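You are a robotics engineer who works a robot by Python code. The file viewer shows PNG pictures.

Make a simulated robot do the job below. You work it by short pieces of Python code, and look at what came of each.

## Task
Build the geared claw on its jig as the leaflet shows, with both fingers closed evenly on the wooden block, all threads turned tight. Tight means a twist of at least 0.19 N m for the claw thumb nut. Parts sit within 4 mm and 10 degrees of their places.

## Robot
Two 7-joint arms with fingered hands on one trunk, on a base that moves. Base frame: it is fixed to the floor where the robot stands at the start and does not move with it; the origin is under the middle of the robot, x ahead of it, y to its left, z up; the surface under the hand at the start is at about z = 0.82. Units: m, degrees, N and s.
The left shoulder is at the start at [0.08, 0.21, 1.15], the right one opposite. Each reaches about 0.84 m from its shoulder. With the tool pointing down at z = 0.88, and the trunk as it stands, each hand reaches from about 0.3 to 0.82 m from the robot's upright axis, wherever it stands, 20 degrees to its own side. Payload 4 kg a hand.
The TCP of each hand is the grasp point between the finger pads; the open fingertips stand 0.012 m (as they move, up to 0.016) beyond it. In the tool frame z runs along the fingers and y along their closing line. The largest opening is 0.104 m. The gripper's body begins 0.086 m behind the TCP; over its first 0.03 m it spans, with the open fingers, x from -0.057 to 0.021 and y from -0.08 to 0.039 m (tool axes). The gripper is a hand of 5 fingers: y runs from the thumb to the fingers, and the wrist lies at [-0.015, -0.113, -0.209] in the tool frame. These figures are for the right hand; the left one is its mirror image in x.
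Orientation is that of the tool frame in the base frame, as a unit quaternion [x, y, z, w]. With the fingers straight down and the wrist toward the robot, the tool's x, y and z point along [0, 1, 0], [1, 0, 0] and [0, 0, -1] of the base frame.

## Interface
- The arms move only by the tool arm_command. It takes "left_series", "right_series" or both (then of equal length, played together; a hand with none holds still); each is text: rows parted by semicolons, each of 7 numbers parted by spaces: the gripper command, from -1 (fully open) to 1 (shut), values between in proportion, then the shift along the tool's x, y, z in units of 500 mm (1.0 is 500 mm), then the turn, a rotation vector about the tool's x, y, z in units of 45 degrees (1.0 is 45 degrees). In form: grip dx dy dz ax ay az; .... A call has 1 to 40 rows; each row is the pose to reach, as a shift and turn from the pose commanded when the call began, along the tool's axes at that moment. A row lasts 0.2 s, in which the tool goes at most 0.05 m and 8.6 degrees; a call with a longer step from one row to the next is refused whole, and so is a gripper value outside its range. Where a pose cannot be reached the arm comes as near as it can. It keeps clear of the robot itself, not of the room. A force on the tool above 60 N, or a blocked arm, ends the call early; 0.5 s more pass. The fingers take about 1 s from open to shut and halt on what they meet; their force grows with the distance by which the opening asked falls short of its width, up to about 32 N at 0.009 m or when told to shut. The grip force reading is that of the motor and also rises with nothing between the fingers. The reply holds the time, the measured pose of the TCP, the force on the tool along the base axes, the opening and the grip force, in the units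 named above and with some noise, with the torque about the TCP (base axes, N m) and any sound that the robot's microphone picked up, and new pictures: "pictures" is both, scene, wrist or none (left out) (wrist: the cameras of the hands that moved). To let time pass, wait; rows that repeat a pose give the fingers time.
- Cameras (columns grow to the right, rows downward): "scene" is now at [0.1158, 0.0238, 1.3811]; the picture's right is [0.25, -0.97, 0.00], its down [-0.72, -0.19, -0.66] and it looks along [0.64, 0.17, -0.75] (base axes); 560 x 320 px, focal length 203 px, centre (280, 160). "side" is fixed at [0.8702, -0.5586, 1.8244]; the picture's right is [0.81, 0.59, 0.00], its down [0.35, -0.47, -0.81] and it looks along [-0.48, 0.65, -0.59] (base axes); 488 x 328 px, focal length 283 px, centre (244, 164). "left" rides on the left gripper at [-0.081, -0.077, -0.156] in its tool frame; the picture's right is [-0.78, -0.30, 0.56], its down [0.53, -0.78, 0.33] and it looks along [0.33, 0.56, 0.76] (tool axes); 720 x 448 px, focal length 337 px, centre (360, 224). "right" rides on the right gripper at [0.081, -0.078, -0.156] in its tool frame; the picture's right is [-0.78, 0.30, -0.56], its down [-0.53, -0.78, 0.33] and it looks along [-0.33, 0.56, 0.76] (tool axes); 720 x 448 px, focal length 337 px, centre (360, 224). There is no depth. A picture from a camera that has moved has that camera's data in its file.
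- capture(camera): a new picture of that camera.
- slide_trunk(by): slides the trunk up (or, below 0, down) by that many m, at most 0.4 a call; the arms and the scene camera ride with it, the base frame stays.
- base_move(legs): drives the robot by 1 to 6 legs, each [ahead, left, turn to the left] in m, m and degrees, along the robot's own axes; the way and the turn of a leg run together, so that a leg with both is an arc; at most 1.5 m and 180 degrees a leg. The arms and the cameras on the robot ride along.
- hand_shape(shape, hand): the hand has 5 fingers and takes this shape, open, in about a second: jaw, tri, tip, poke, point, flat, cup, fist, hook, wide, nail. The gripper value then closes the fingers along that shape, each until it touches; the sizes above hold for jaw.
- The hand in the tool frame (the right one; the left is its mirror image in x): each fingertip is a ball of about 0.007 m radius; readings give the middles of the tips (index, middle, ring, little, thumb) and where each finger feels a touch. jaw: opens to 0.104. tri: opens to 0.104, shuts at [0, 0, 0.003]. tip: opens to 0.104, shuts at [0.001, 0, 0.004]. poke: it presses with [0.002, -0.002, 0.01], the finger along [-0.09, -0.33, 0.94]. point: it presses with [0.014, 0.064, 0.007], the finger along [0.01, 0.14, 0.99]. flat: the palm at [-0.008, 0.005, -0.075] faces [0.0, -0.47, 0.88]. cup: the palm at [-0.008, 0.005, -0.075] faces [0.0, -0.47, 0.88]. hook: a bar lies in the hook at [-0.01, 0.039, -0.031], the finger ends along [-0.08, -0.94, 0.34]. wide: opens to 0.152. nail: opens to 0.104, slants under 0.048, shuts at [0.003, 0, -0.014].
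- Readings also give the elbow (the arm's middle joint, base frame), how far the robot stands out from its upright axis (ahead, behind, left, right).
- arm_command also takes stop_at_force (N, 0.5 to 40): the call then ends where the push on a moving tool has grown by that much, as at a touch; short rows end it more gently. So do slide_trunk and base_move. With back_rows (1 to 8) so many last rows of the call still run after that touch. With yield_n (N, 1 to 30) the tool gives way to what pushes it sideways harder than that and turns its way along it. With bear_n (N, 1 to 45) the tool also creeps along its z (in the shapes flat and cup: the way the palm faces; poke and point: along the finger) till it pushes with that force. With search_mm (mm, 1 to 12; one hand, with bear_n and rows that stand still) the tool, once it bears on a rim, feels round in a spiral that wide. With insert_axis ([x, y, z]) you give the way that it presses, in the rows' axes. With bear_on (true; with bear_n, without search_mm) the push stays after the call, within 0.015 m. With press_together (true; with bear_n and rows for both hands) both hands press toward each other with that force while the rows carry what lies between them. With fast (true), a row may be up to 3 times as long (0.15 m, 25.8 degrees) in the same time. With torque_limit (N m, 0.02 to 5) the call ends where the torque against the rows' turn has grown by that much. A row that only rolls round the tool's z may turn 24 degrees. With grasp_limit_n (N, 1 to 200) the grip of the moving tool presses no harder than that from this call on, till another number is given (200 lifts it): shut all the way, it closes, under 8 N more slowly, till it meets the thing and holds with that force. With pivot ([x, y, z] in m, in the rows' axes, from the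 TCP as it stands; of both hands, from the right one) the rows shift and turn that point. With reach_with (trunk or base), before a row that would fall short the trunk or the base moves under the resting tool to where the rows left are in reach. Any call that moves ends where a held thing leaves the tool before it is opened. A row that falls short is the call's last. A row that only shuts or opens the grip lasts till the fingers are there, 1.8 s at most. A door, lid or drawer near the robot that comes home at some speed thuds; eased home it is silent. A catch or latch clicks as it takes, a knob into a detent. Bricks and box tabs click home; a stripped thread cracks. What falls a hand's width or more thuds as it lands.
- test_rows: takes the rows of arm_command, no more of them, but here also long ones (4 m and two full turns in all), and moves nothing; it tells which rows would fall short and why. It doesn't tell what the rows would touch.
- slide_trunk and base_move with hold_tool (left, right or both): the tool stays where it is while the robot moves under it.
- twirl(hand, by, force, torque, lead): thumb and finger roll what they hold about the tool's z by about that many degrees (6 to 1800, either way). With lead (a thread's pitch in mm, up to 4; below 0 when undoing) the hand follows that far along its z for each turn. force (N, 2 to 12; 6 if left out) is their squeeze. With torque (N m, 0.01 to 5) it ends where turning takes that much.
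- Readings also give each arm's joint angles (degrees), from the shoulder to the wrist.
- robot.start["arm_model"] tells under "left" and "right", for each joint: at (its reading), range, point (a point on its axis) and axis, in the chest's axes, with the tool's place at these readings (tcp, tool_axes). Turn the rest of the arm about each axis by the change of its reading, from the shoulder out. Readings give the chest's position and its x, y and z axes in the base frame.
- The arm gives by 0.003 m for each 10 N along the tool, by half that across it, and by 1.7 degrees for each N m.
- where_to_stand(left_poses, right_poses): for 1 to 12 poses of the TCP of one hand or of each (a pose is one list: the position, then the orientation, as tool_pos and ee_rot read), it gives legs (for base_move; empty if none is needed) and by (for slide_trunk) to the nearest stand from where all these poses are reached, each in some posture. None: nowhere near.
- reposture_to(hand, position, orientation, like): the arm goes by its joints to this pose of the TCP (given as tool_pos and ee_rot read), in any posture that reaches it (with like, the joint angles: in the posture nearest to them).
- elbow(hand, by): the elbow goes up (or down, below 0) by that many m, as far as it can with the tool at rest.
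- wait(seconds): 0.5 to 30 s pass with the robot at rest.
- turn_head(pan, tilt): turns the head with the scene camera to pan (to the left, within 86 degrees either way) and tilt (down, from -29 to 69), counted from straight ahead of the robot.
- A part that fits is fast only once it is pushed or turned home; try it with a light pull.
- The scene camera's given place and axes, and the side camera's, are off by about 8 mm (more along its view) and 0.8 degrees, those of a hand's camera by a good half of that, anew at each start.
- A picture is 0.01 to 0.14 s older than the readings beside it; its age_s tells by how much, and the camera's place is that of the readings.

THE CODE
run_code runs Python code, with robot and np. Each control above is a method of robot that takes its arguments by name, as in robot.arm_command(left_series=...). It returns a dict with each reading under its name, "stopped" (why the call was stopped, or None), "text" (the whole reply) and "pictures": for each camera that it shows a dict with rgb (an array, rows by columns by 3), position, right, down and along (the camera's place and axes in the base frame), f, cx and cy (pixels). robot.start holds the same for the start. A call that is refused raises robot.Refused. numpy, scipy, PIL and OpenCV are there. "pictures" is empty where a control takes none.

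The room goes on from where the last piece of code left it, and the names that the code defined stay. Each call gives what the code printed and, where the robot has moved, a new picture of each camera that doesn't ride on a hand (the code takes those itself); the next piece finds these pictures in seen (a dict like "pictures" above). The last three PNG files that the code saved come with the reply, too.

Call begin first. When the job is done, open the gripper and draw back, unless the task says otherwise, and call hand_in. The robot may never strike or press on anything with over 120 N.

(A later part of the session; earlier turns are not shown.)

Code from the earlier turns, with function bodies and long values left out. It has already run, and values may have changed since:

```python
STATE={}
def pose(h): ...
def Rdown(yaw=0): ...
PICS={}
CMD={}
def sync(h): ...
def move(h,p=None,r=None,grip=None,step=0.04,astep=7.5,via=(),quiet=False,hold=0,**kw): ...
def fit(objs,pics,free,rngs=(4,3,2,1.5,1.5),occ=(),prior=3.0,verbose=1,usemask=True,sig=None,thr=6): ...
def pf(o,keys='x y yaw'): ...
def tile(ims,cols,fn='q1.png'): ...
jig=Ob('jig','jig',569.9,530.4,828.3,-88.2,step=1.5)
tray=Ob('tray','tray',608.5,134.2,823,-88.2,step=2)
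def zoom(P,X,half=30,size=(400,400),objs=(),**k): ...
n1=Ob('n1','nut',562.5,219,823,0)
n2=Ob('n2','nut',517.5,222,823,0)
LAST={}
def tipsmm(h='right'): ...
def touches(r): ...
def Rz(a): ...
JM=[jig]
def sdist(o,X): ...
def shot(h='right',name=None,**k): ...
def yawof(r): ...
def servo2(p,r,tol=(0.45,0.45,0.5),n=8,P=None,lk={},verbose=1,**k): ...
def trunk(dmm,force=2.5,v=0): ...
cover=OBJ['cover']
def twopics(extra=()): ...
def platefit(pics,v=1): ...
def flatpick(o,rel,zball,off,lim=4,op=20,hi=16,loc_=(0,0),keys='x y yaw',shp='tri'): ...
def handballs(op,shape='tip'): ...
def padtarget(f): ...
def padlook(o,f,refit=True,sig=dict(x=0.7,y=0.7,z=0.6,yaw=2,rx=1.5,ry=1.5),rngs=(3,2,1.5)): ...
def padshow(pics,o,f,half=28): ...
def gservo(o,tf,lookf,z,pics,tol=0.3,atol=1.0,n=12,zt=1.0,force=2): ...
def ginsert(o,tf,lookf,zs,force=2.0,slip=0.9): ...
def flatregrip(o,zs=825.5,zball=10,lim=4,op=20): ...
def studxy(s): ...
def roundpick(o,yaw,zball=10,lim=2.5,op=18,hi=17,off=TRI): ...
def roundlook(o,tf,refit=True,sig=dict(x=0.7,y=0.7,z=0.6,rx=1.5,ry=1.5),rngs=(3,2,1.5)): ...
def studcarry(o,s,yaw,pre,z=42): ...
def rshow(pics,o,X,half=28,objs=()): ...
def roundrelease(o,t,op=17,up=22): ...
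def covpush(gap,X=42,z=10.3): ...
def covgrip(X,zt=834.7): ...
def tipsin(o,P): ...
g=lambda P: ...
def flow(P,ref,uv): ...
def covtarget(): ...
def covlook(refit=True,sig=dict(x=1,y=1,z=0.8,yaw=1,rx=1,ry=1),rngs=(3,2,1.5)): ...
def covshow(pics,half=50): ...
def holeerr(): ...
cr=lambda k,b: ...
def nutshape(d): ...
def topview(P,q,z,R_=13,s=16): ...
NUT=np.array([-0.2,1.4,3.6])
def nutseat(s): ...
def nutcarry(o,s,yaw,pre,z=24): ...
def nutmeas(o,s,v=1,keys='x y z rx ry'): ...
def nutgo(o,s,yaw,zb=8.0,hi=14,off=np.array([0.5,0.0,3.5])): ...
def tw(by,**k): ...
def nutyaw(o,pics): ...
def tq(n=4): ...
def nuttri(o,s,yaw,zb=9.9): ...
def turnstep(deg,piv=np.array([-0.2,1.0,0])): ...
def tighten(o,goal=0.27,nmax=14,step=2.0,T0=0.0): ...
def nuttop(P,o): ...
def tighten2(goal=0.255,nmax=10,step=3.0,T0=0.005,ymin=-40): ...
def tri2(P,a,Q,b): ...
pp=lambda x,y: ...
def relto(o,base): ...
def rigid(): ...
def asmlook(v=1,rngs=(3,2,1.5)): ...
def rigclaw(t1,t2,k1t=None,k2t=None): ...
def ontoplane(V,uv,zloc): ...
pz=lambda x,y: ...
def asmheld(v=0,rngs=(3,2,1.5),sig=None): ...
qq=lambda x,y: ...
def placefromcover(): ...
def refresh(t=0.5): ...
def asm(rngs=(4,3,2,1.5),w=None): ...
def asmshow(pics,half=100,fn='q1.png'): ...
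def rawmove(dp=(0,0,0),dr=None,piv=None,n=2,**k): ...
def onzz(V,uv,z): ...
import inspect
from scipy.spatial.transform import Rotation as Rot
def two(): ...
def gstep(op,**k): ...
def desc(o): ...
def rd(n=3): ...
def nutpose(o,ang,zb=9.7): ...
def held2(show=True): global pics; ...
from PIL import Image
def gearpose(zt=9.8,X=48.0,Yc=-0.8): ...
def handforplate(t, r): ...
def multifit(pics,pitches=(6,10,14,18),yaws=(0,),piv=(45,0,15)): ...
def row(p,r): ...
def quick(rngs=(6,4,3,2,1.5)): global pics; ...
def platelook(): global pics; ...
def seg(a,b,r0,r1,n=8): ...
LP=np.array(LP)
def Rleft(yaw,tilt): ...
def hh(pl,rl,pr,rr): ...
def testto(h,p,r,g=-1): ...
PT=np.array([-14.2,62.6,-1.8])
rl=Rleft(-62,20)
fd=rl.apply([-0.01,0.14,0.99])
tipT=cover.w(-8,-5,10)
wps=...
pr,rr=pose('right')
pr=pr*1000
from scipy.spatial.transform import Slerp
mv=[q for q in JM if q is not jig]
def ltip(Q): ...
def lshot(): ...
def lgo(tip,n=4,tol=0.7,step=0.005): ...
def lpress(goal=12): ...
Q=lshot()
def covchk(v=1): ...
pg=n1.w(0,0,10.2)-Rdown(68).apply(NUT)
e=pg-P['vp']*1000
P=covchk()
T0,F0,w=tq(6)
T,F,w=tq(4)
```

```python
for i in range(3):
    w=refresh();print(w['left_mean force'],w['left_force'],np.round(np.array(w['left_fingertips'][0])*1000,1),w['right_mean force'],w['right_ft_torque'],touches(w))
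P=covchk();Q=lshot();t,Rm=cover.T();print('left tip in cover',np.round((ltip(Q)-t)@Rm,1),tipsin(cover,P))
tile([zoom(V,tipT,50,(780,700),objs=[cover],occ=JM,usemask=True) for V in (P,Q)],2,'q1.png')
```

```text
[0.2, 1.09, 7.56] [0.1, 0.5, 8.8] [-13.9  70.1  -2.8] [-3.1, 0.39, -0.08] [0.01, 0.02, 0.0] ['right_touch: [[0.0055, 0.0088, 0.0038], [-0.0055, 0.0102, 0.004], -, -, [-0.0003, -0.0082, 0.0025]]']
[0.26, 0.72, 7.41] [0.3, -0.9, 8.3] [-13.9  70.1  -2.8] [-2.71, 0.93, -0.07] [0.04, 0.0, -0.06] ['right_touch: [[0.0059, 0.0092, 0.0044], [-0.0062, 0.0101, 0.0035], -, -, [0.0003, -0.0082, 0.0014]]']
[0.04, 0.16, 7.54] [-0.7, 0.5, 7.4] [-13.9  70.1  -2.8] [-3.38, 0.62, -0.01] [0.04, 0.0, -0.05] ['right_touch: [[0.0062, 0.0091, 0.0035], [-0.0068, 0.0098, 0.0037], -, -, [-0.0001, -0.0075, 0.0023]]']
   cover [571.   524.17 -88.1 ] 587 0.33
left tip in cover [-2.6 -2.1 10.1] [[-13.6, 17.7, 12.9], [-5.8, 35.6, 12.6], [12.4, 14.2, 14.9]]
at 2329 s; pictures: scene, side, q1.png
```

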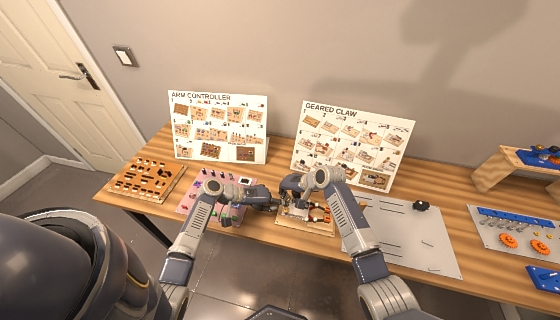

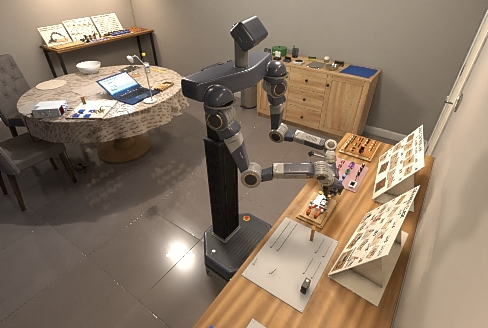

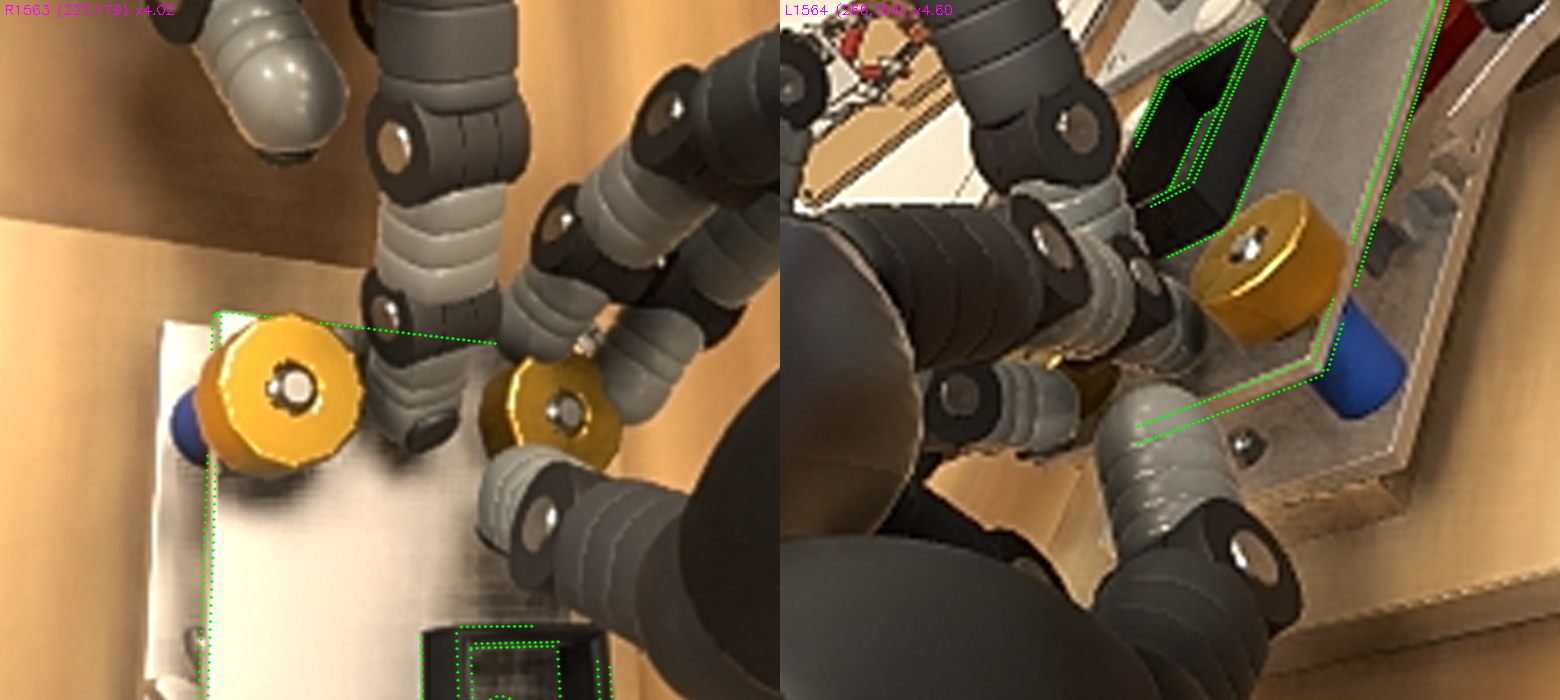

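```python
w=gstep(23)
yl=rl.apply([0,1,0]);yl[2]=0;yl/=np.linalg.norm(yl)
move('left',CMD['left'][0]+(-yl*4.5+[0,0,-0.8])/1000,step=0.001,quiet=True,hold=1)
p,r=CMD['right'];piv=np.array([0,0.014,0.0036]);r2=r*Rot.from_euler('x',-2.6,degrees=True)
move('right',p+r.apply(piv)-r2.apply(piv)+[-0.0003,0,0],r2,hold=2,quiet=True)
for i in range(3):
    w=refresh();print(w['left_mean force'],np.round(np.array(w['left_fingertips'][0])*1000,1),w['right_mean force'],touches(w))
P=covchk();Q=lshot();t,Rm=cover.T();print('left tip in cover',np.round((ltip(Q)-t)@Rm,1),tipsin(cover,P))
tile([zoom(V,tipT,50,(780,700),objs=[cover],occ=JM,usemask=True) for V in (P,Q)],2,'q1.png')
```

```text
23 op 0.0224 gf 0.0 F [-0.08, -0.23, 0.09] tips [[8.9, 19.1, 3.9], [-9.1, 18.0, 3.6], [0.5, -19.1, 2.6]] []
[-3.3, 7.85, 10.8] [-14.1  63.7   0.2] [-0.25, -0.07, 0.76] []
[-3.4, 8.1, 10.95] [-14.1  63.7   0.2] [-0.06, -0.16, 1.03] []
[-2.93, 8.25, 10.78] [-14.1  63.7   0.2] [-0.15, -0.33, 0.78] []
   cover [571.06 523.89 -87.92] 544 0.31
left tip in cover [-15.4  -5.7   7.1] [[-19.6, 20.3, 14.1], [-11.2, 36.2, 14.4], [18.7, 12.2, 13.7]]
at 2336 s; pictures: scene, side, q1.png
```

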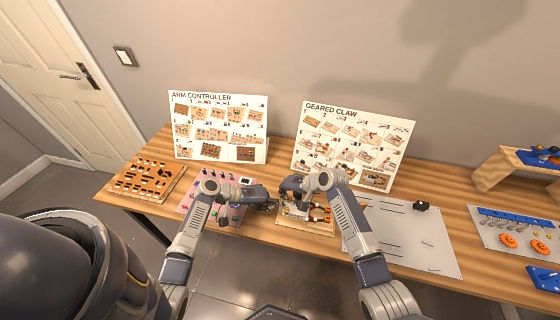

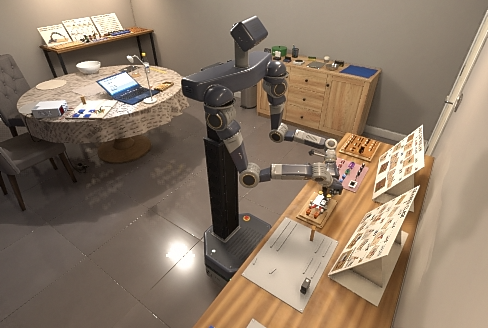

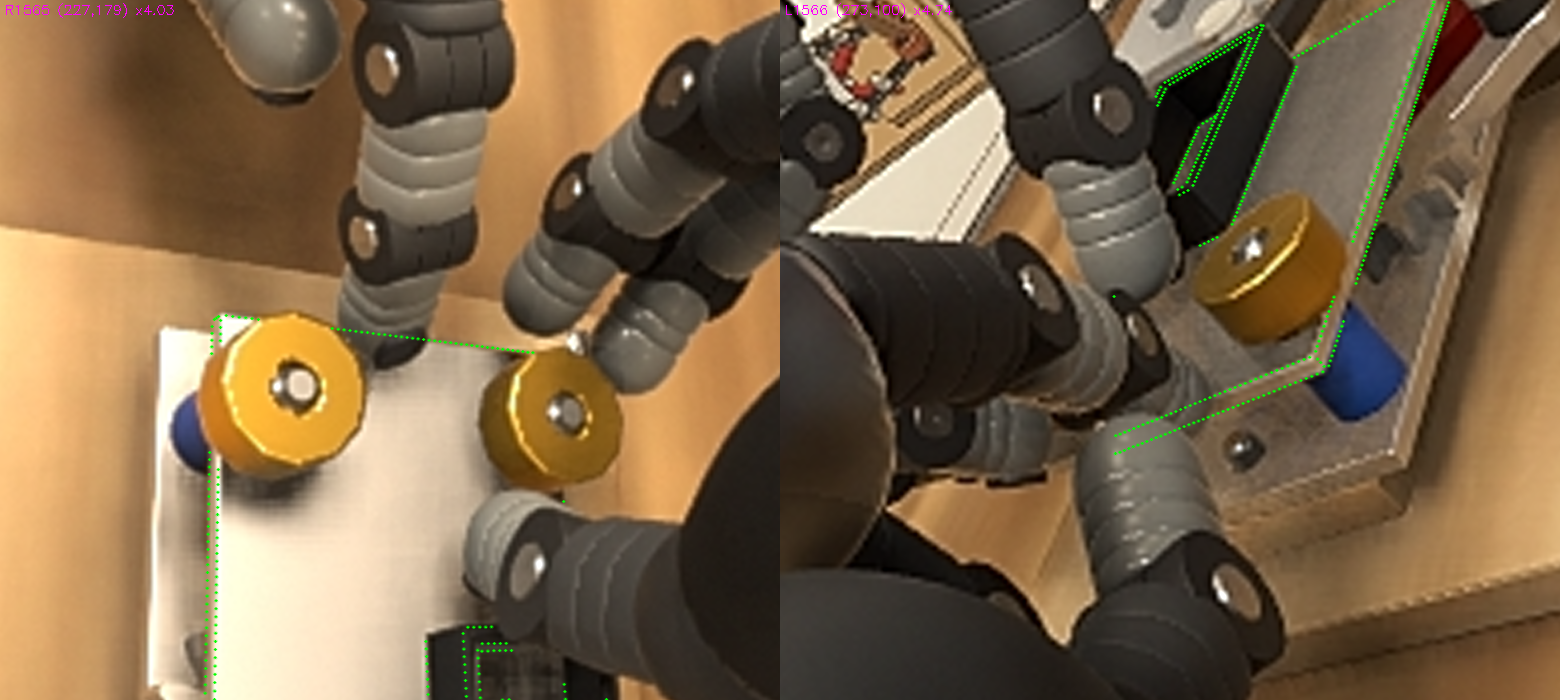

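```python
move('left',CMD['left'][0]+[0,0,0.008],step=0.002,quiet=True,hold=1)
placefromcover()
LP[:12,:3]=np.array(seg((-14.2,62.6,-1.8),(-13,52,-80),7.5,11,12))[:,:3]
for yaw in(-70,-55,-40,-25):
    for tilt in(0,5,10):
        r_=Rleft(yaw,tilt);pl=cover.w(-7.5,-4,10)-r_.apply(PT)
        A=pl+r_.apply(LP[:,:3]);cl=min((sdist(o,A)-LP[:,3]).min() for o in(n1,n2))
        print(yaw,tilt,'nuts %.1f'%cl,[float(hh(pl,r_,n1.w(0,0,10)-Rdown(ps).apply(NUT),Rdown(ps))[0]) for ps in(20,30,40,55,70)])
```

```text
-70 0 nuts 2.0 [-1.9, 2.1, 1.6, -2.1, -6.7]
-70 5 nuts 2.0 [0.4, 3.7, 6.9, 6.4, 1.8]
-70 10 nuts 2.0 [0.4, 3.7, 7.1, 9.7, 4.9]
-55 0 nuts 2.0 [-2.8, 2.1, 3.4, 3.1, 3.4]
-55 5 nuts 1.9 [0.4, 3.7, 7.1, 9.2, 9.8]
-55 10 nuts 1.9 [0.4, 3.7, 7.1, 11.9, 11.9]
-40 0 nuts 1.7 [-18.8, 0.4, 4.7, 4.3, 4.5]
-40 5 nuts 1.5 [-11.4, 3.7, 7.1, 10.8, 11.1]
-40 10 nuts 1.3 [-2.6, 3.7, 7.1, 11.9, 11.9]
-25 0 nuts 1.5 [-38.8, -21.4, -2.2, 5.1, 5.2]
-25 5 nuts 1.2 [-27.7, -13.7, 3.3, 11.8, 11.9]
-25 10 nuts 0.8 [-16.3, -4.6, 7.1, 11.9, 11.9]
at 2340 s; pictures: scene, side
```

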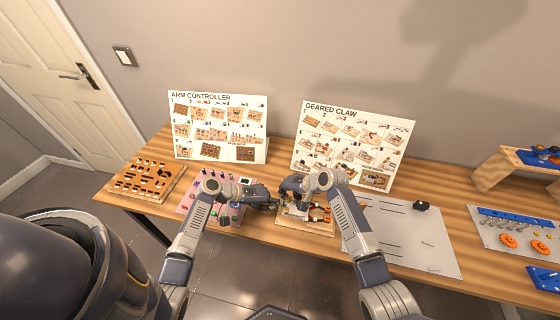

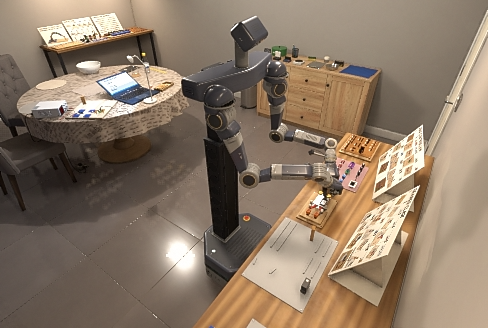

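```python
rl=Rleft(-56,6);tipT=cover.w(-8.3,-4.6,10)
Q=lshot();b=CMD['left'][0]*1000-Q['vp']*1000
move('left',(tipT+[-2,3,14]-rl.apply(PT)+b)/1000,rl,step=0.004,astep=2.5,hold=1,stop_at_force=3)
Q=lgo(tipT+[0,0,5],step=0.003)
lpress(11.5)
for i in range(6):
    w=refresh();print(w['left_mean force'],np.round(np.array(w['left_fingertips'][0])*1000,1),w['right_mean force'],touches(w))
P=covchk();Q=lshot();t,Rm=cover.T();print('left tip in cover',np.round((ltip(Q)-t)@Rm,1),tipsin(cover,P))
tile([zoom(V,tipT,60,(780,700),objs=[cover],occ=JM,usemask=True) for V in (P,Q)],2,'q1.png')
```

```text
L t=2343 p=[0.5404 0.5934 0.8699] yaw=-56.0 z=[ 0.056 -0.075 -0.996] F=[-0.5, 0.5, -0.2] T=[0.02, 0.01, -0.01] op=0.0000 gf=0.0
left tip err [ 0.2  0.2 -0.5] [0.2, -0.1, -0.2]
  left F [-1.02, 1.89, 5.8] []
  left F [-1.38, 2.1, 6.43] []
  left F [-2.03, 2.85, 8.91] []
  left F [-1.99, 3.6, 9.87] []
  left F [-2.5, 4.18, 11.18] []
[-2.14, 3.82, 10.97] [-13.7  64.5  -0.9] [-0.06, -0.29, 0.18] []
[-2.1, 3.7, 10.75] [-13.7  64.5  -0.9] [-0.27, -0.19, 0.49] []
[-2.54, 3.83, 10.9] [-13.7  64.5  -0.9] [-0.22, -0.29, 0.16] []
[-2.67, 4.15, 11.24] [-13.7  64.5  -0.9] [-0.09, 0.0, 0.05] []
[-2.18, 3.65, 10.76] [-13.7  64.5  -0.9] [-0.08, 0.18, 0.29] []
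[-3.08, 3.82, 11.47] [-13.7  64.5  -0.9] [-0.24, 0.05, 0.57] []
   cover [570.99 523.82 -88.11] 548 0.32
left tip in cover [-7.4 -3.3  8.9] [[-19.5, 20.3, 13.8], [-11.2, 36.3, 14.1], [18.8, 12.4, 13.4]]
at 2355 s; pictures: scene, side, q1.png
```

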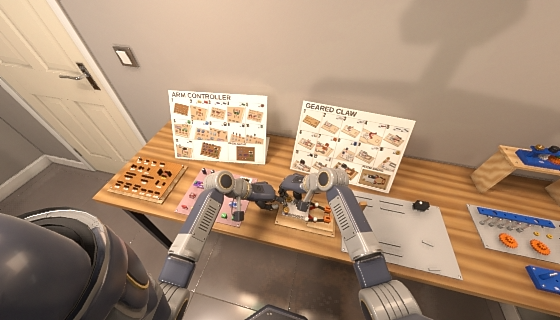

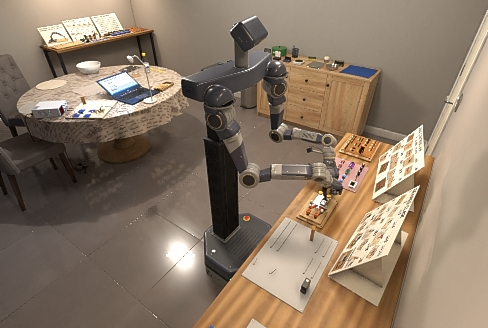

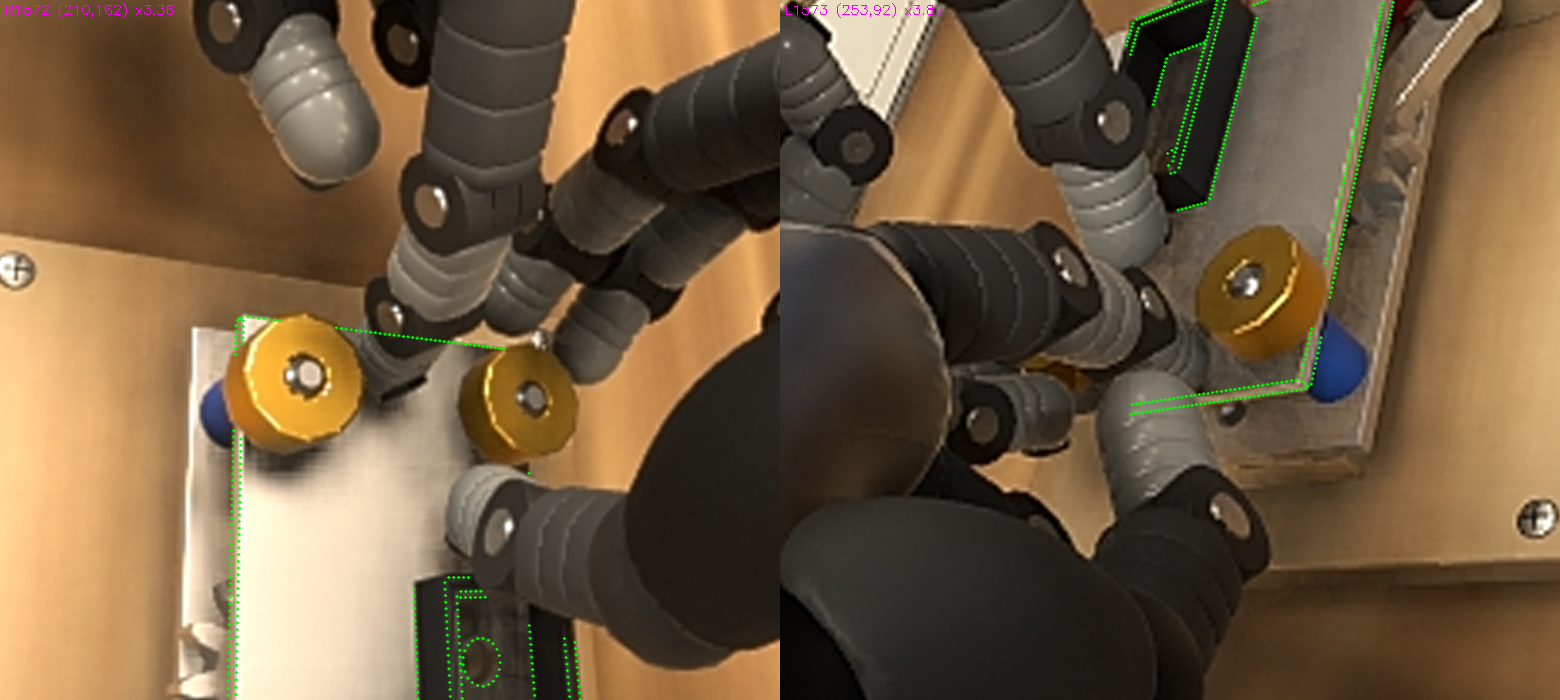

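```python
def ntouch(w):
    t=[l for l in touches(w) if l.startswith('right_touch')];return t[0].count('[')-1 if t else 0
def turn2(deg,piv):
    p,r=CMD['right'];c=p+r.apply(piv/1000);r2=Rz(-deg)*r
    return move('right',c-r2.apply(piv/1000),r2,hold=0,quiet=True)
def stroke(goal=0.245,ymin=31,step=5,T0=-0.003):
    hist=[]
    while yawof(CMD['right'][1])-2>=ymin:
        st=min(step if not(hist and hist[-1]>0.19) else 3,yawof(CMD['right'][1])-ymin)
        r=turn2(st,np.array([-0.2,0.6,3.6]));T,F,w=tq(6 if (hist and hist[-1]>0.17) else 3);hist.append(T[2]-T0)
        snd=[l for x in(r,w) for l in x['text'].split('\n') if 'hear' in l or 'sound' in l]
        print('yaw %.0f'%yawof(CMD['right'][1]),'Tz %.3f'%hist[-1],'Txy',np.round(T[:2],2),'F',np.round(F,1),'gf',w['right_grasp_force'],'op',w['right_opening'],'n',ntouch(w),'L',np.round(w['left_mean force'],1),snd,r.get('stopped'))
        if snd or ntouch(w)<2 or (len(hist)>1 and np.mean(hist[-2:])>=goal) or hist[-1]>goal+0.035 or np.linalg.norm(F)>9 or w['left_mean force'][2]<5: break
    return hist
def nutgrip():
    w=gstep(13,grasp_limit_n=4);w=gstep(5,grasp_limit_n=12);w=gstep(2,grasp_limit_n=20);return w
w=nutgrip()
if ntouch(w)==3: h=stroke()
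P=covchk();print(tipsin(cover,P));Q=lshot()
tile([zoom(V,tipT,60,(780,700),objs=[cover],occ=JM,usemask=True) for V in (P,Q)],2,'q1.png')
```

```text
13 op 0.015 gf 3.2 F [0.16, 0.54, 0.49] tips [[7.6, 14.5, 4.4], [-8.8, 15.5, 4.1], [0.6, -16.2, 2.5]] ['right_touch: [[0.0049, 0.0096, 0.0031], [-0.0055, 0.0112, 0.0035], -, -, [-0.0009, -0.0075, 0.0026]]']
5 op 0.0147 gf 8.9 F [0.33, 0.37, 0.35] tips [[9.5, 14.4, 3.4], [-8.8, 15.5, 4.1], [0.0, -12.6, 3.5]] ['right_touch: [[0.0067, 0.0099, 0.0029], [-0.0057, 0.0108, 0.0036], -, -, [-0.0014, -0.0074, 0.003]]']
2 op 0.0132 gf 14.6 F [0.51, 0.15, -0.14] tips [[9.5, 13.2, 3.6], [-9.7, 14.7, 4.4], [1.1, -12.7, 3.5]] ['right_touch: [[0.0072, 0.0089, 0.0026], [-0.0057, 0.0112, 0.0042], -, -, [-0.001, -0.0081, 0.003]]']
yaw 63 Tz -0.000 Txy [-0.01  0.03] F [-2.5  0.8  1.1] gf 20.3 op 0.0122 n 3 L [ 0.2  1.8 10. ] [] None
yaw 58 Tz 0.046 Txy [-0.    0.01] F [-2.3 -0.5 -0. ] gf 18.8 op 0.012 n 3 L [-0.3  1.   9.8] [] None
yaw 53 Tz 0.096 Txy [-0.01 -0.02] F [-2.4  0.5 -0. ] gf 19.6 op 0.0115 n 3 L [0.2 0.2 8.9] [] None
yaw 48 Tz 0.156 Txy [ 0.01 -0.01] F [-4.  -0.8  0.6] gf 19.8 op 0.0106 n 3 L [ 0.3 -0.7  8.6] [] None
yaw 43 Tz 0.210 Txy [-0.02 -0.  ] F [-3.1  0.7  0.4] gf 20.0 op 0.0112 n 3 L [-0.7 -0.   8.2] [] None
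yaw 40 Tz 0.213 Txy [-0.02 -0.01] F [-3.3  2.3 -0.1] gf 19.5 op 0.0114 n 3 L [-0.4  0.   8.4] [] None
yaw 37 Tz 0.206 Txy [-0.02  0.01] F [-3.   2.3 -0.1] gf 20.6 op 0.0109 n 3 L [-1.3  0.3  8.9] [] None
yaw 34 Tz 0.216 Txy [-0.03  0.02] F [-2.9 -0.7 -0.4] gf 19.2 op 0.0106 n 3 L [-1.8  1.4  9.4] [] None
yaw 31 Tz 0.240 Txy [0. 0.] F [-3.7  0.7 -0.2] gf 19.8 op 0.0108 n 3 L [-2.1  1.5 10.2] [] None
   cover [571.25 524.17 -88.93] 421 0.26
[[-12.2, 27.1, 14.2], [3.1, 34.9, 13.3], [7.4, 8.4, 13.8]]
at 2387 s; pictures: scene, side, q1.png
```

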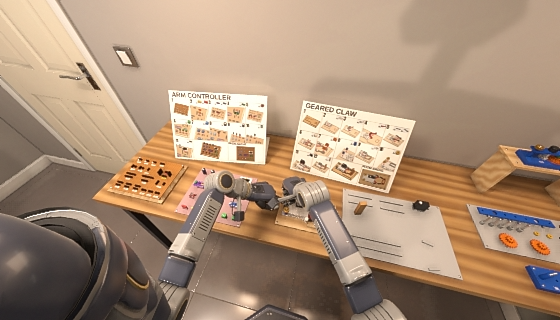

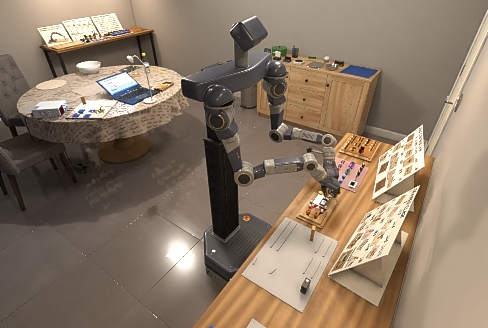

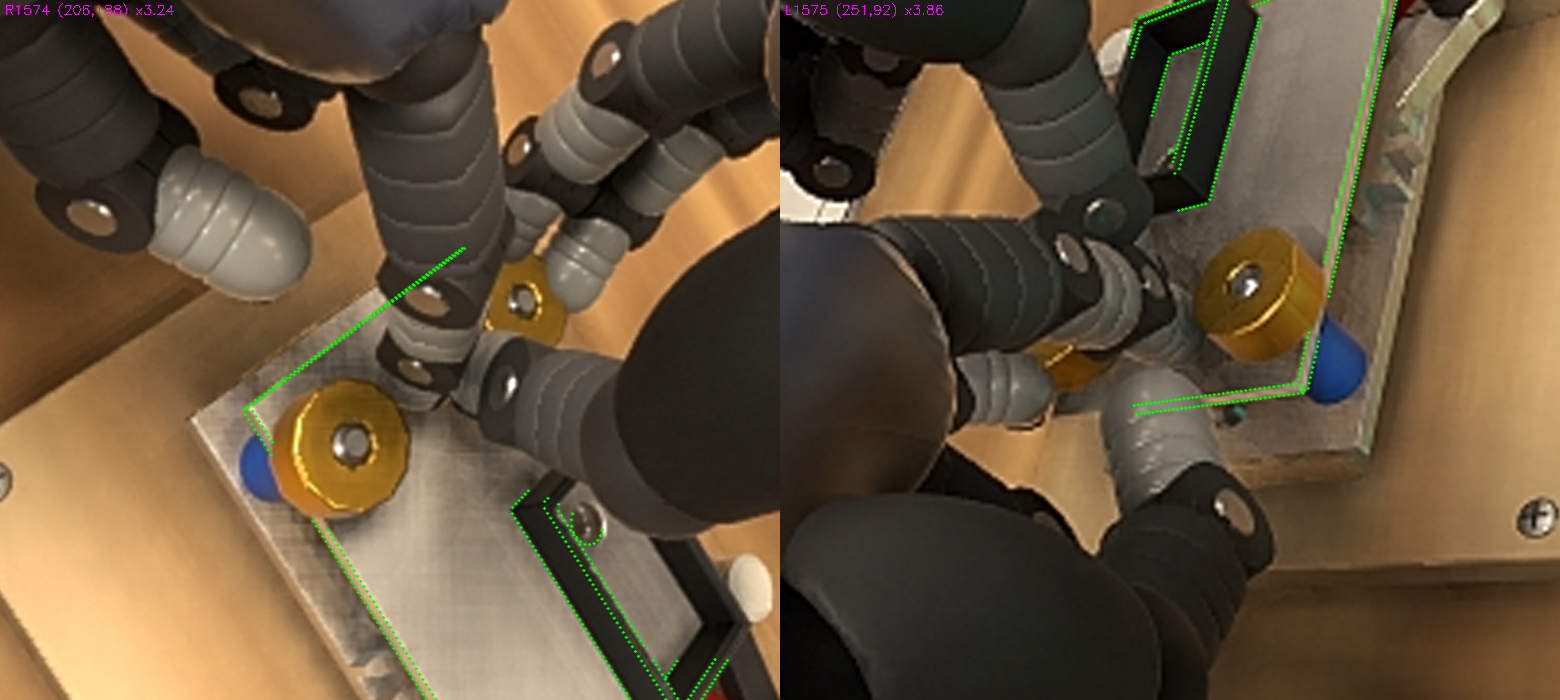

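```python
turn2(-16,np.array([-0.2,0.6,3.6]));T,F,w=tq(2);print(T,F)
w=gstep(22)
turn2(-(68-yawof(CMD['right'][1])),np.array([-0.2,0.6,3.6]));w=refresh();print(w['right_mean force'],w['left_mean force'])
P=covchk();Pa=P
def facet(o,P,c=None):
    c=o.w(0,0,11.8) if c is None else c
    # top view of the nut's top face
    g=np.linspace(-14,14,337);Xg,Yg=np.meshgrid(g,-g);W=np.stack([c[0]+Xg,c[1]+Yg,0*Xg+c[2]],-1)-P['position']*1000
    z=W@P['along'];u=P['cx']+P['f']*(W@P['right'])/z;v=P['cy']+P['f']*(W@P['down'])/z
    import cv2
    return cv2.remap(P['rgb'],u.astype(np.float32),v.astype(np.float32),cv2.INTER_CUBIC)
placefromcover()
Pb=PICS['R1572'];P0=PICS['R1542']
ims=[facet(n1,Pb),facet(n1,Pa)]
tile([np.array(Image.fromarray(i).resize((700,700),Image.BICUBIC)) for i in ims],2,'q1.png')
for V in (Pb,Pa): nutyaw(n1,[V])
```

```text
[ 0.125  0.14  -0.02 ] [ 2.45 -3.5   6.7 ]
22 op 0.0205 gf 0.1 F [-0.11, -0.12, 0.26] tips [[8.7, 17.1, 3.9], [-9.2, 17.6, 4.0], [-0.1, -20.9, 3.4]] []
[-0.13, -0.42, 1.28] [-1.75, 2.84, 9.82]
   cover [571.   524.   -88.28] 522 0.31
flats at 16.4 [0.34 0.32 0.3  0.25 0.21 0.17 0.16 0.18 0.17 0.22 0.26 0.23]
flats at 21.8 [0.21 0.22 0.24 0.25 0.24 0.24 0.2  0.18 0.17 0.18 0.18 0.2 ]
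at 2395 s; pictures: scene, side, q1.png
```

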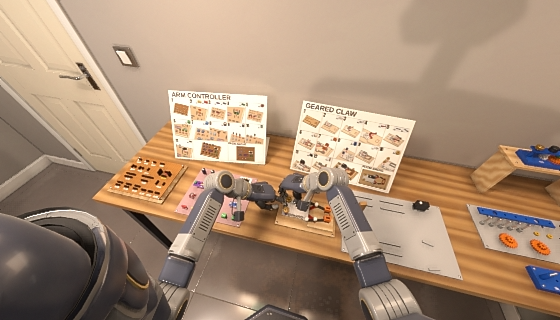

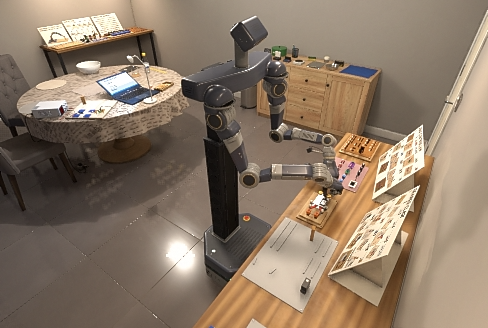

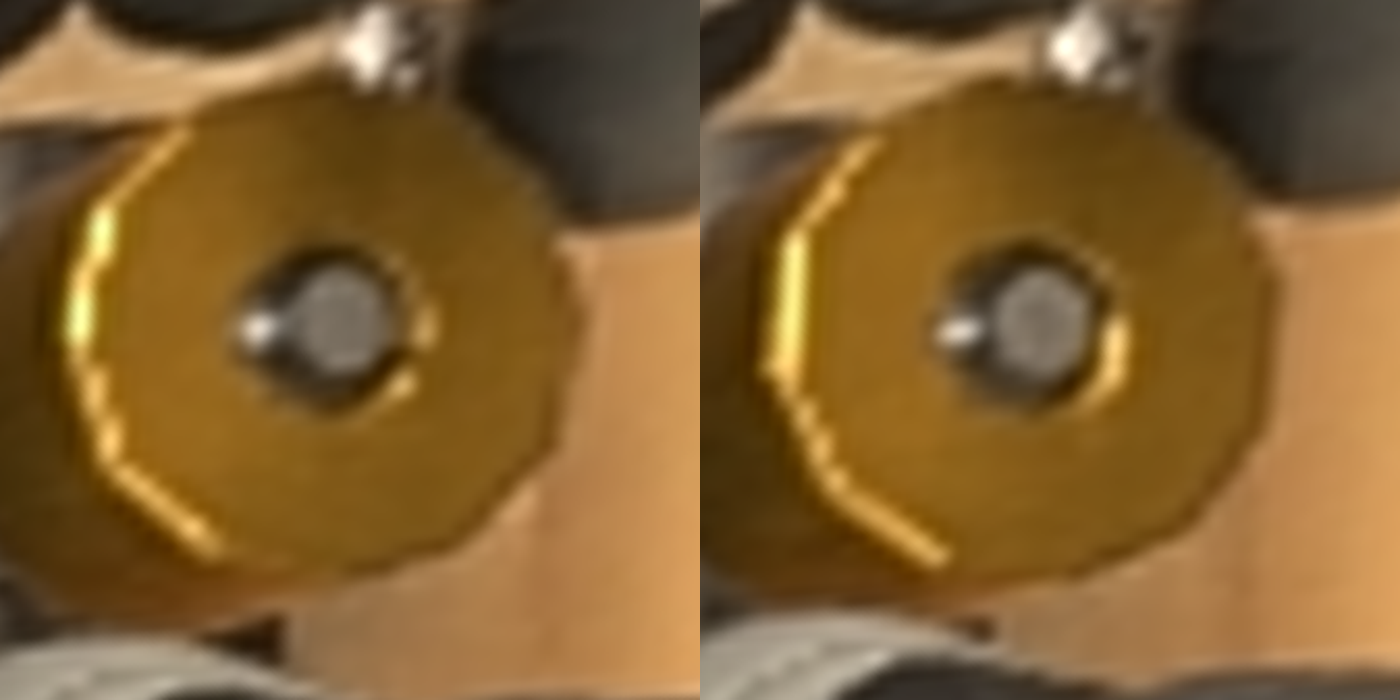

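```python
print(tipsin(cover,Pa),np.round(Pa['vp']*1000-(n1.w(0,0,10.2)-Pa['vr'].apply(NUT)),2))
move('right',CMD['right'][0]+[-0.0003,0,0.0005],quiet=True,hold=1)
P=covchk();print(tipsin(cover,P),np.round(P['vp']*1000-(n1.w(0,0,10.2)-P['vr'].apply(NUT)),2))
T0,F0,w=tq(4);print(T0,F0)
w=gstep(13,grasp_limit_n=4);w=gstep(5,grasp_limit_n=12);w=gstep(0,grasp_limit_n=24)
if ntouch(w)==3: h=stroke(goal=0.26,ymin=39)
P=covchk();print(tipsin(cover,P));Q=lshot();Pc=P
tile([zoom(V,tipT,60,(780,700),objs=[cover],occ=JM,usemask=True) for V in (P,Q)],2,'q1.png')
```

```text
[[-18.6, 20.8, 13.9], [-11.8, 37.4, 13.8], [19.7, 13.5, 12.5]] [0.52 0.63 0.12]
   cover [570.99 524.04 -88.25] 532 0.3
[[-18.5, 20.8, 13.9], [-11.8, 37.4, 13.8], [19.7, 13.5, 12.5]] [0.49 0.67 0.1 ]
[-0.03    0.015  -0.0125] [ 0.3   -0.325  1.975]
13 op 0.0148 gf 4.4 F [-0.76, -0.55, 0.68] tips [[7.7, 14.4, 3.7], [-9.5, 14.6, 4.2], [-0.2, -15.8, 2.9]] ['left_touch: [[-0.0165, 0.0689, 0.0035], -, -, -, -]', 'right_touch: [[0.006, 0.0088, 0.0041], [-0.0078, 0.0087, 0.0033], -, -, [-0.0002, -0.0089, 0.0027]]']
5 op 0.0136 gf 12.1 F [-1.6, -0.7, -0.1] tips [[9.0, 12.9, 3.5], [-9.0, 12.7, 3.9], [1.1, -14.1, 2.0]] ['left_touch: [[-0.017, 0.0676, 0.0043], -, -, -, -]', 'right_touch: [[0.0066, 0.0085, 0.0038], [-0.0076, 0.0089, 0.0029], -, -, [0.001, -0.0088, 0.0029]]']
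0 op 0.0085 gf 23.5 F [-0.38, -2.1, 1.09] tips [[9.0, 11.3, 4.0], [-9.7, 6.9, 2.3], [-3.0, -3.3, -0.1]] []
   cover [570.73 524.32 -87.12] 587 0.28
[[-11.1, 20.1, 15.7], [0.9, 35.1, 17.2], [7.4, 24.7, 19.0]]
at 2402 s; pictures: scene, side, q1.png
```

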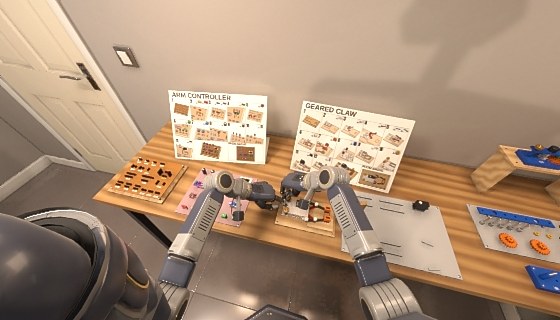

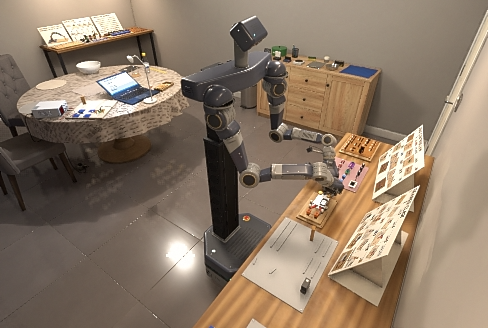

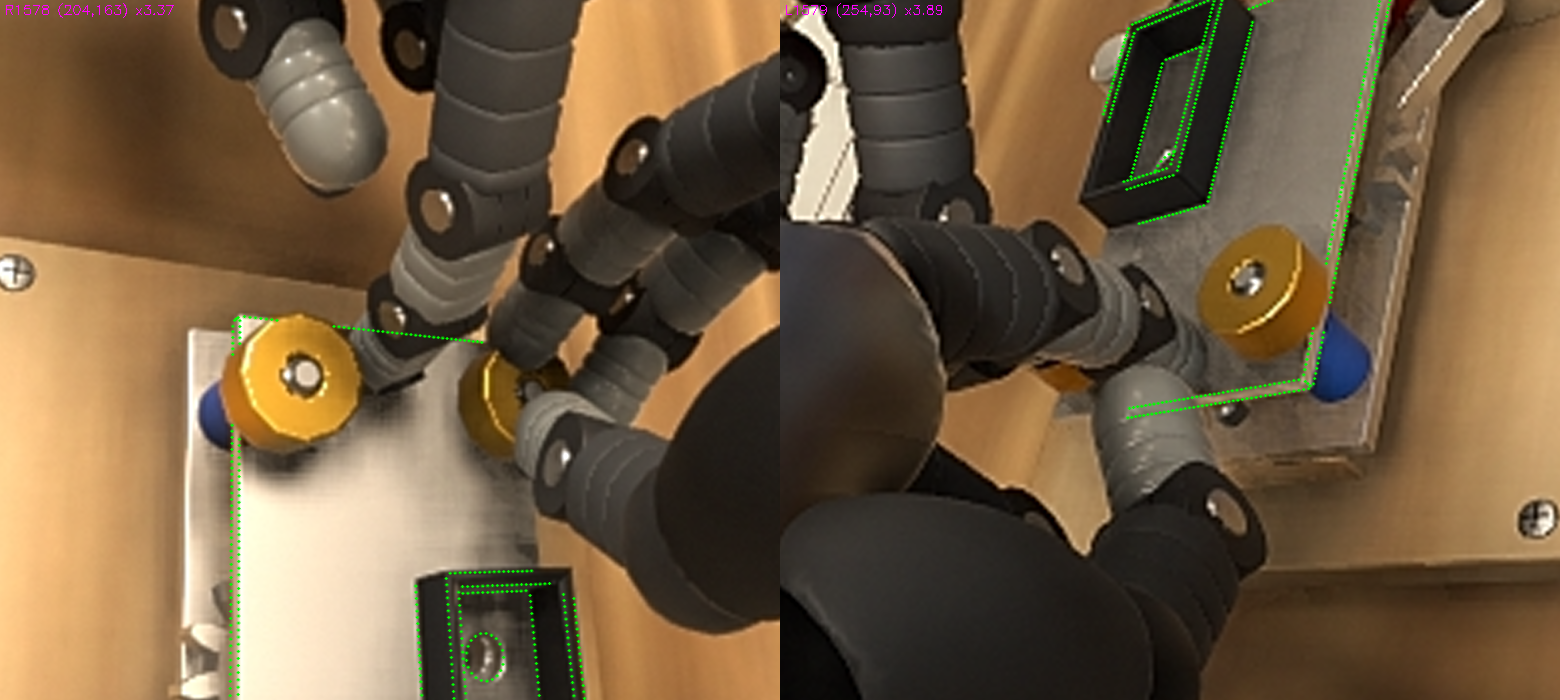

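```python
w=gstep(23,grasp_limit_n=6)
w=refresh();print(w['left_mean force'],w['right_mean force'],tipsmm())
P=covchk();placefromcover();print(tipsin(cover,P),np.round(P['vp']*1000-(n1.w(0,0,10.2)-P['vr'].apply(NUT)),2),np.round(P['vr'].apply([0,0,1]),3))
nutyaw(n1,[P])
tile([np.array(Image.fromarray(facet(n1,V)).resize((700,700),Image.BICUBIC)) for V in (Pa,P)],2,'q1.png')
```

```text
23 op 0.0221 gf 0.0 F [0.23, -0.2, 0.09] tips [[8.9, 18.7, 3.9], [-8.0, 19.3, 4.1], [-0.2, -18.9, 2.4]] []
[-1.46, 3.34, 9.26] [0.07, 0.27, -0.16] [[8.9, 18.7, 3.9], [-8.0, 19.3, 4.1], [-0.2, -18.9, 2.4]]
   cover [570.66 524.3  -88.  ] 574 0.39
[[-18.9, 26.1, 21.8], [-12.5, 41.7, 21.8], [19.1, 18.9, 21.2]] [ 5.23 -0.42  7.87] [ 0.028  0.052 -0.998]
flats at 5.8 [0.27 0.21 0.21 0.2  0.22 0.27 0.26 0.25 0.29 0.32 0.25 0.24]
at 2405 s; pictures: scene, side, q1.png
```

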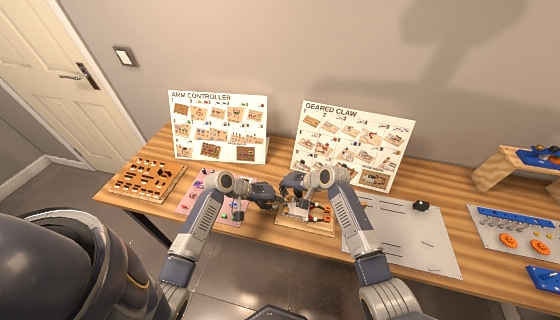

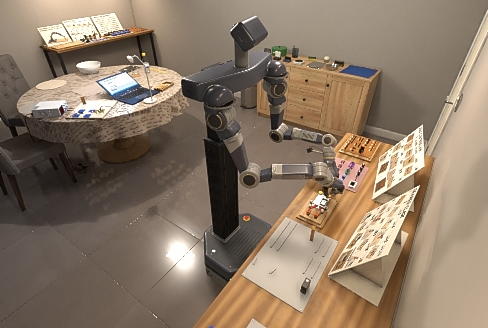

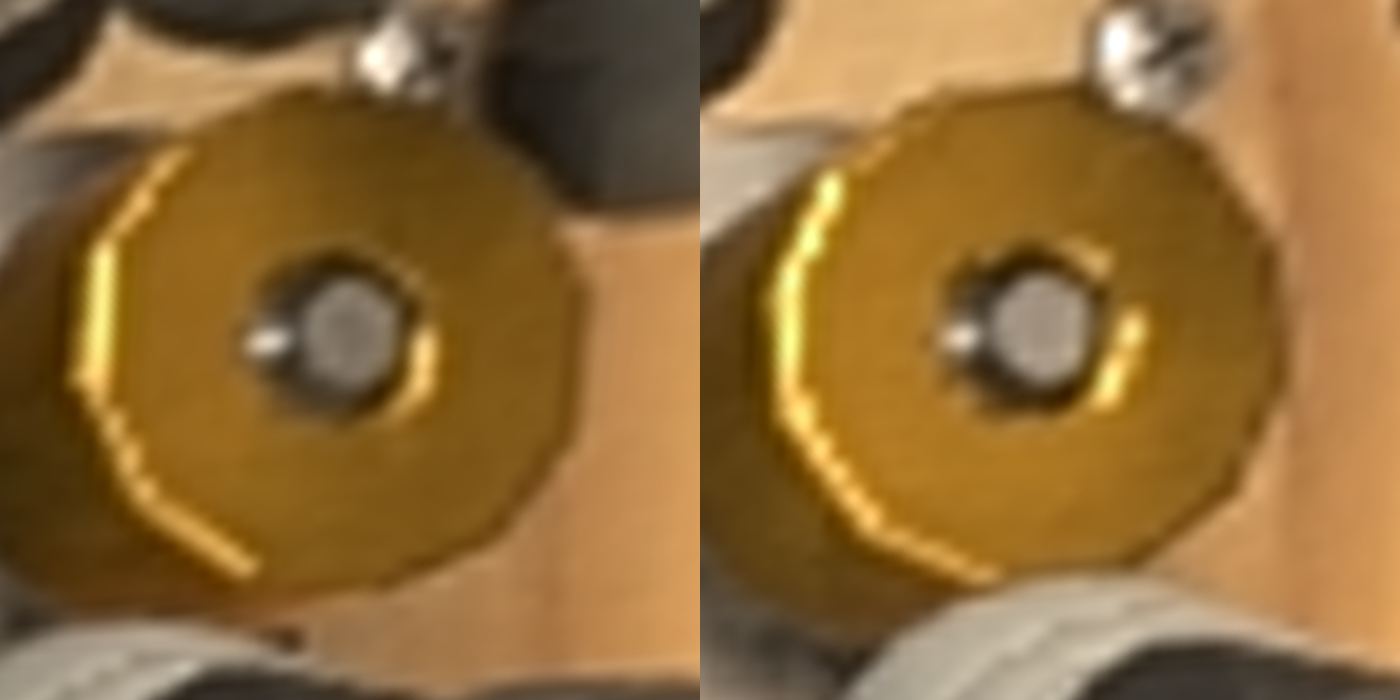

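```python
print(CMD['right'][0]*1000,pose('right')[0]*1000,P['vp']*1000,Pa['vp']*1000,Pc['vp']*1000)
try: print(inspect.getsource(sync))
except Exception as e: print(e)
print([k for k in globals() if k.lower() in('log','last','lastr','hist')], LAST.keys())
print(w['text'][-900:])
```

```text
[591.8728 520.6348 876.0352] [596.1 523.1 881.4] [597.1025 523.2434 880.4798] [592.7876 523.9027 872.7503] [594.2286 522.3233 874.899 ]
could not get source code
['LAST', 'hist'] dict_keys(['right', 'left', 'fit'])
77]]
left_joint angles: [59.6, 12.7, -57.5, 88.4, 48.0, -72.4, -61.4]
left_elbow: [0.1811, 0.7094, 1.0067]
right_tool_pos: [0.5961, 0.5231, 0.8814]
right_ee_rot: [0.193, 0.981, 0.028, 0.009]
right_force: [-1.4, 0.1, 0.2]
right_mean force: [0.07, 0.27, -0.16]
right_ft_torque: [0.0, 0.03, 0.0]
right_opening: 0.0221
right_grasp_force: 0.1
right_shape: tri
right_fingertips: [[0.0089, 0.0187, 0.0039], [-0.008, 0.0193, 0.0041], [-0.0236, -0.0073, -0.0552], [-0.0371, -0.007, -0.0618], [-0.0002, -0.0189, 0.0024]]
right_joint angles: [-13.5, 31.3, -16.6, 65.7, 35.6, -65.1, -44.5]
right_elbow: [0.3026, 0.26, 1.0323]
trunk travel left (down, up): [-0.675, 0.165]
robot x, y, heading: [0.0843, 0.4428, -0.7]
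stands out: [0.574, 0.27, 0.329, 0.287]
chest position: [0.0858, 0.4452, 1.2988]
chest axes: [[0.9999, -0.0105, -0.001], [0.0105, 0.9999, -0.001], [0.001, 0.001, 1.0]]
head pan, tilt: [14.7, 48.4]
at 2405 s; pictures: none, as the robot has not moved
```

```python
sync('right')
lk=dict(occ=[q for q in JM if q is not jig],marks=[jig,tray])
rg=Rdown(68)*Rot.from_euler('x',-2.6,degrees=True)
def nutc(o,zb): return o.w(0,0,zb)-rg.apply(NUT)
P=servo2(nutc(n1,10.2)+[0,0,6],rg,tol=(0.5,0.5,1.5),lk=lk,step=0.002,n=6)
P=servo2(nutc(n1,10.3),rg,tol=(0.45,0.45,0.4),lk=lk,step=0.0015,n=8,P=P)
w=refresh();print(w['left_mean force'],w['right_mean force'],tipsmm())
P=covchk();print(tipsin(cover,P));nutyaw(n1,[P]);FP=[P]
```

```text
R t=2407 p=[0.5881 0.5223 0.8721] yaw=68.1 z=[ 0.012  0.042 -0.999] F=[0.3, 0.6, 1.0] T=[0.02, 0.02, -0.02] op=0.0222 gf=0.0 STOP: stopped in row 4 (right hand): the force on the tool changed by as much as was asked; the commanded pose now lies on the row's line, as far along as the tool got
stopped stopped in row 4 (right hand): the force on the tool changed by as much as was asked; the commanded pose now lies on the row's line, as far along as the tool got
servo2 0 err [-3.04 -0.56 -6.23] [0.03 0.27 0.12] F [0.3, 0.6, 1.0]
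servo2 1 err [ 0.37 -0.21 -0.23] [0.02 0.27 0.1 ] F [-1.7, 0.3, 1.6]
[-0.64, 1.03, 4.59] [0.07, 0.18, 1.51] [[8.9, 18.7, 3.9], [-8.0, 19.3, 4.1], [-0.2, -19.5, 3.4]]
   cover [570.96 524.15 -88.12] 532 0.31
[[-19.8, 20.7, 13.7], [-13.5, 36.4, 13.4], [18.8, 13.6, 12.5]]
flats at 15.8 [0.21 0.22 0.23 0.24 0.22 0.2  0.24 0.21 0.22 0.22 0.23 0.24]
at 2408 s; pictures: scene, side
```

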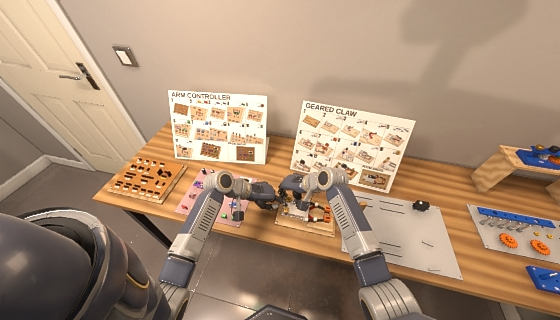

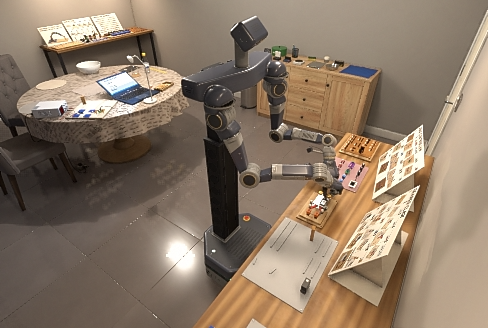

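```python
def lmore(goal=11):
    for i in range(6):
        w=refresh();F=w['left_mean force']
        if F[2]>goal-1.2: break
        move('left',CMD['left'][0]-[0,0,min(0.0015,max(0.0007,(goal-F[2])*0.0003))],step=0.001,quiet=True)
    print('left',F,np.round(np.array(w['left_fingertips'][0])*1000,1),'right',w['right_mean force'])
lmore()
P=covchk();Q=lshot();t,Rm=cover.T();print('left tip in cover',np.round((ltip(Q)-t)@Rm,1),tipsin(cover,P));FP=[P]
tile([np.array(Image.fromarray(facet(n1,P)).resize((700,700),Image.BICUBIC)),zoom(P,tipT,60,(700,700))],2,'q1.png')
```

```text
left [-0.21, 0.49, 10.16] [-14.1  62.9  -0.3] right [0.4, -0.14, 1.2]
   cover [571.13 524.   -88.18] 526 0.34
left tip in cover [-6.8 -3.1  8.6] [[-19.8, 20.5, 13.4], [-13.6, 36.2, 13.1], [17.7, 13.9, 12.5]]
at 2414 s; pictures: scene, side, q1.png
```

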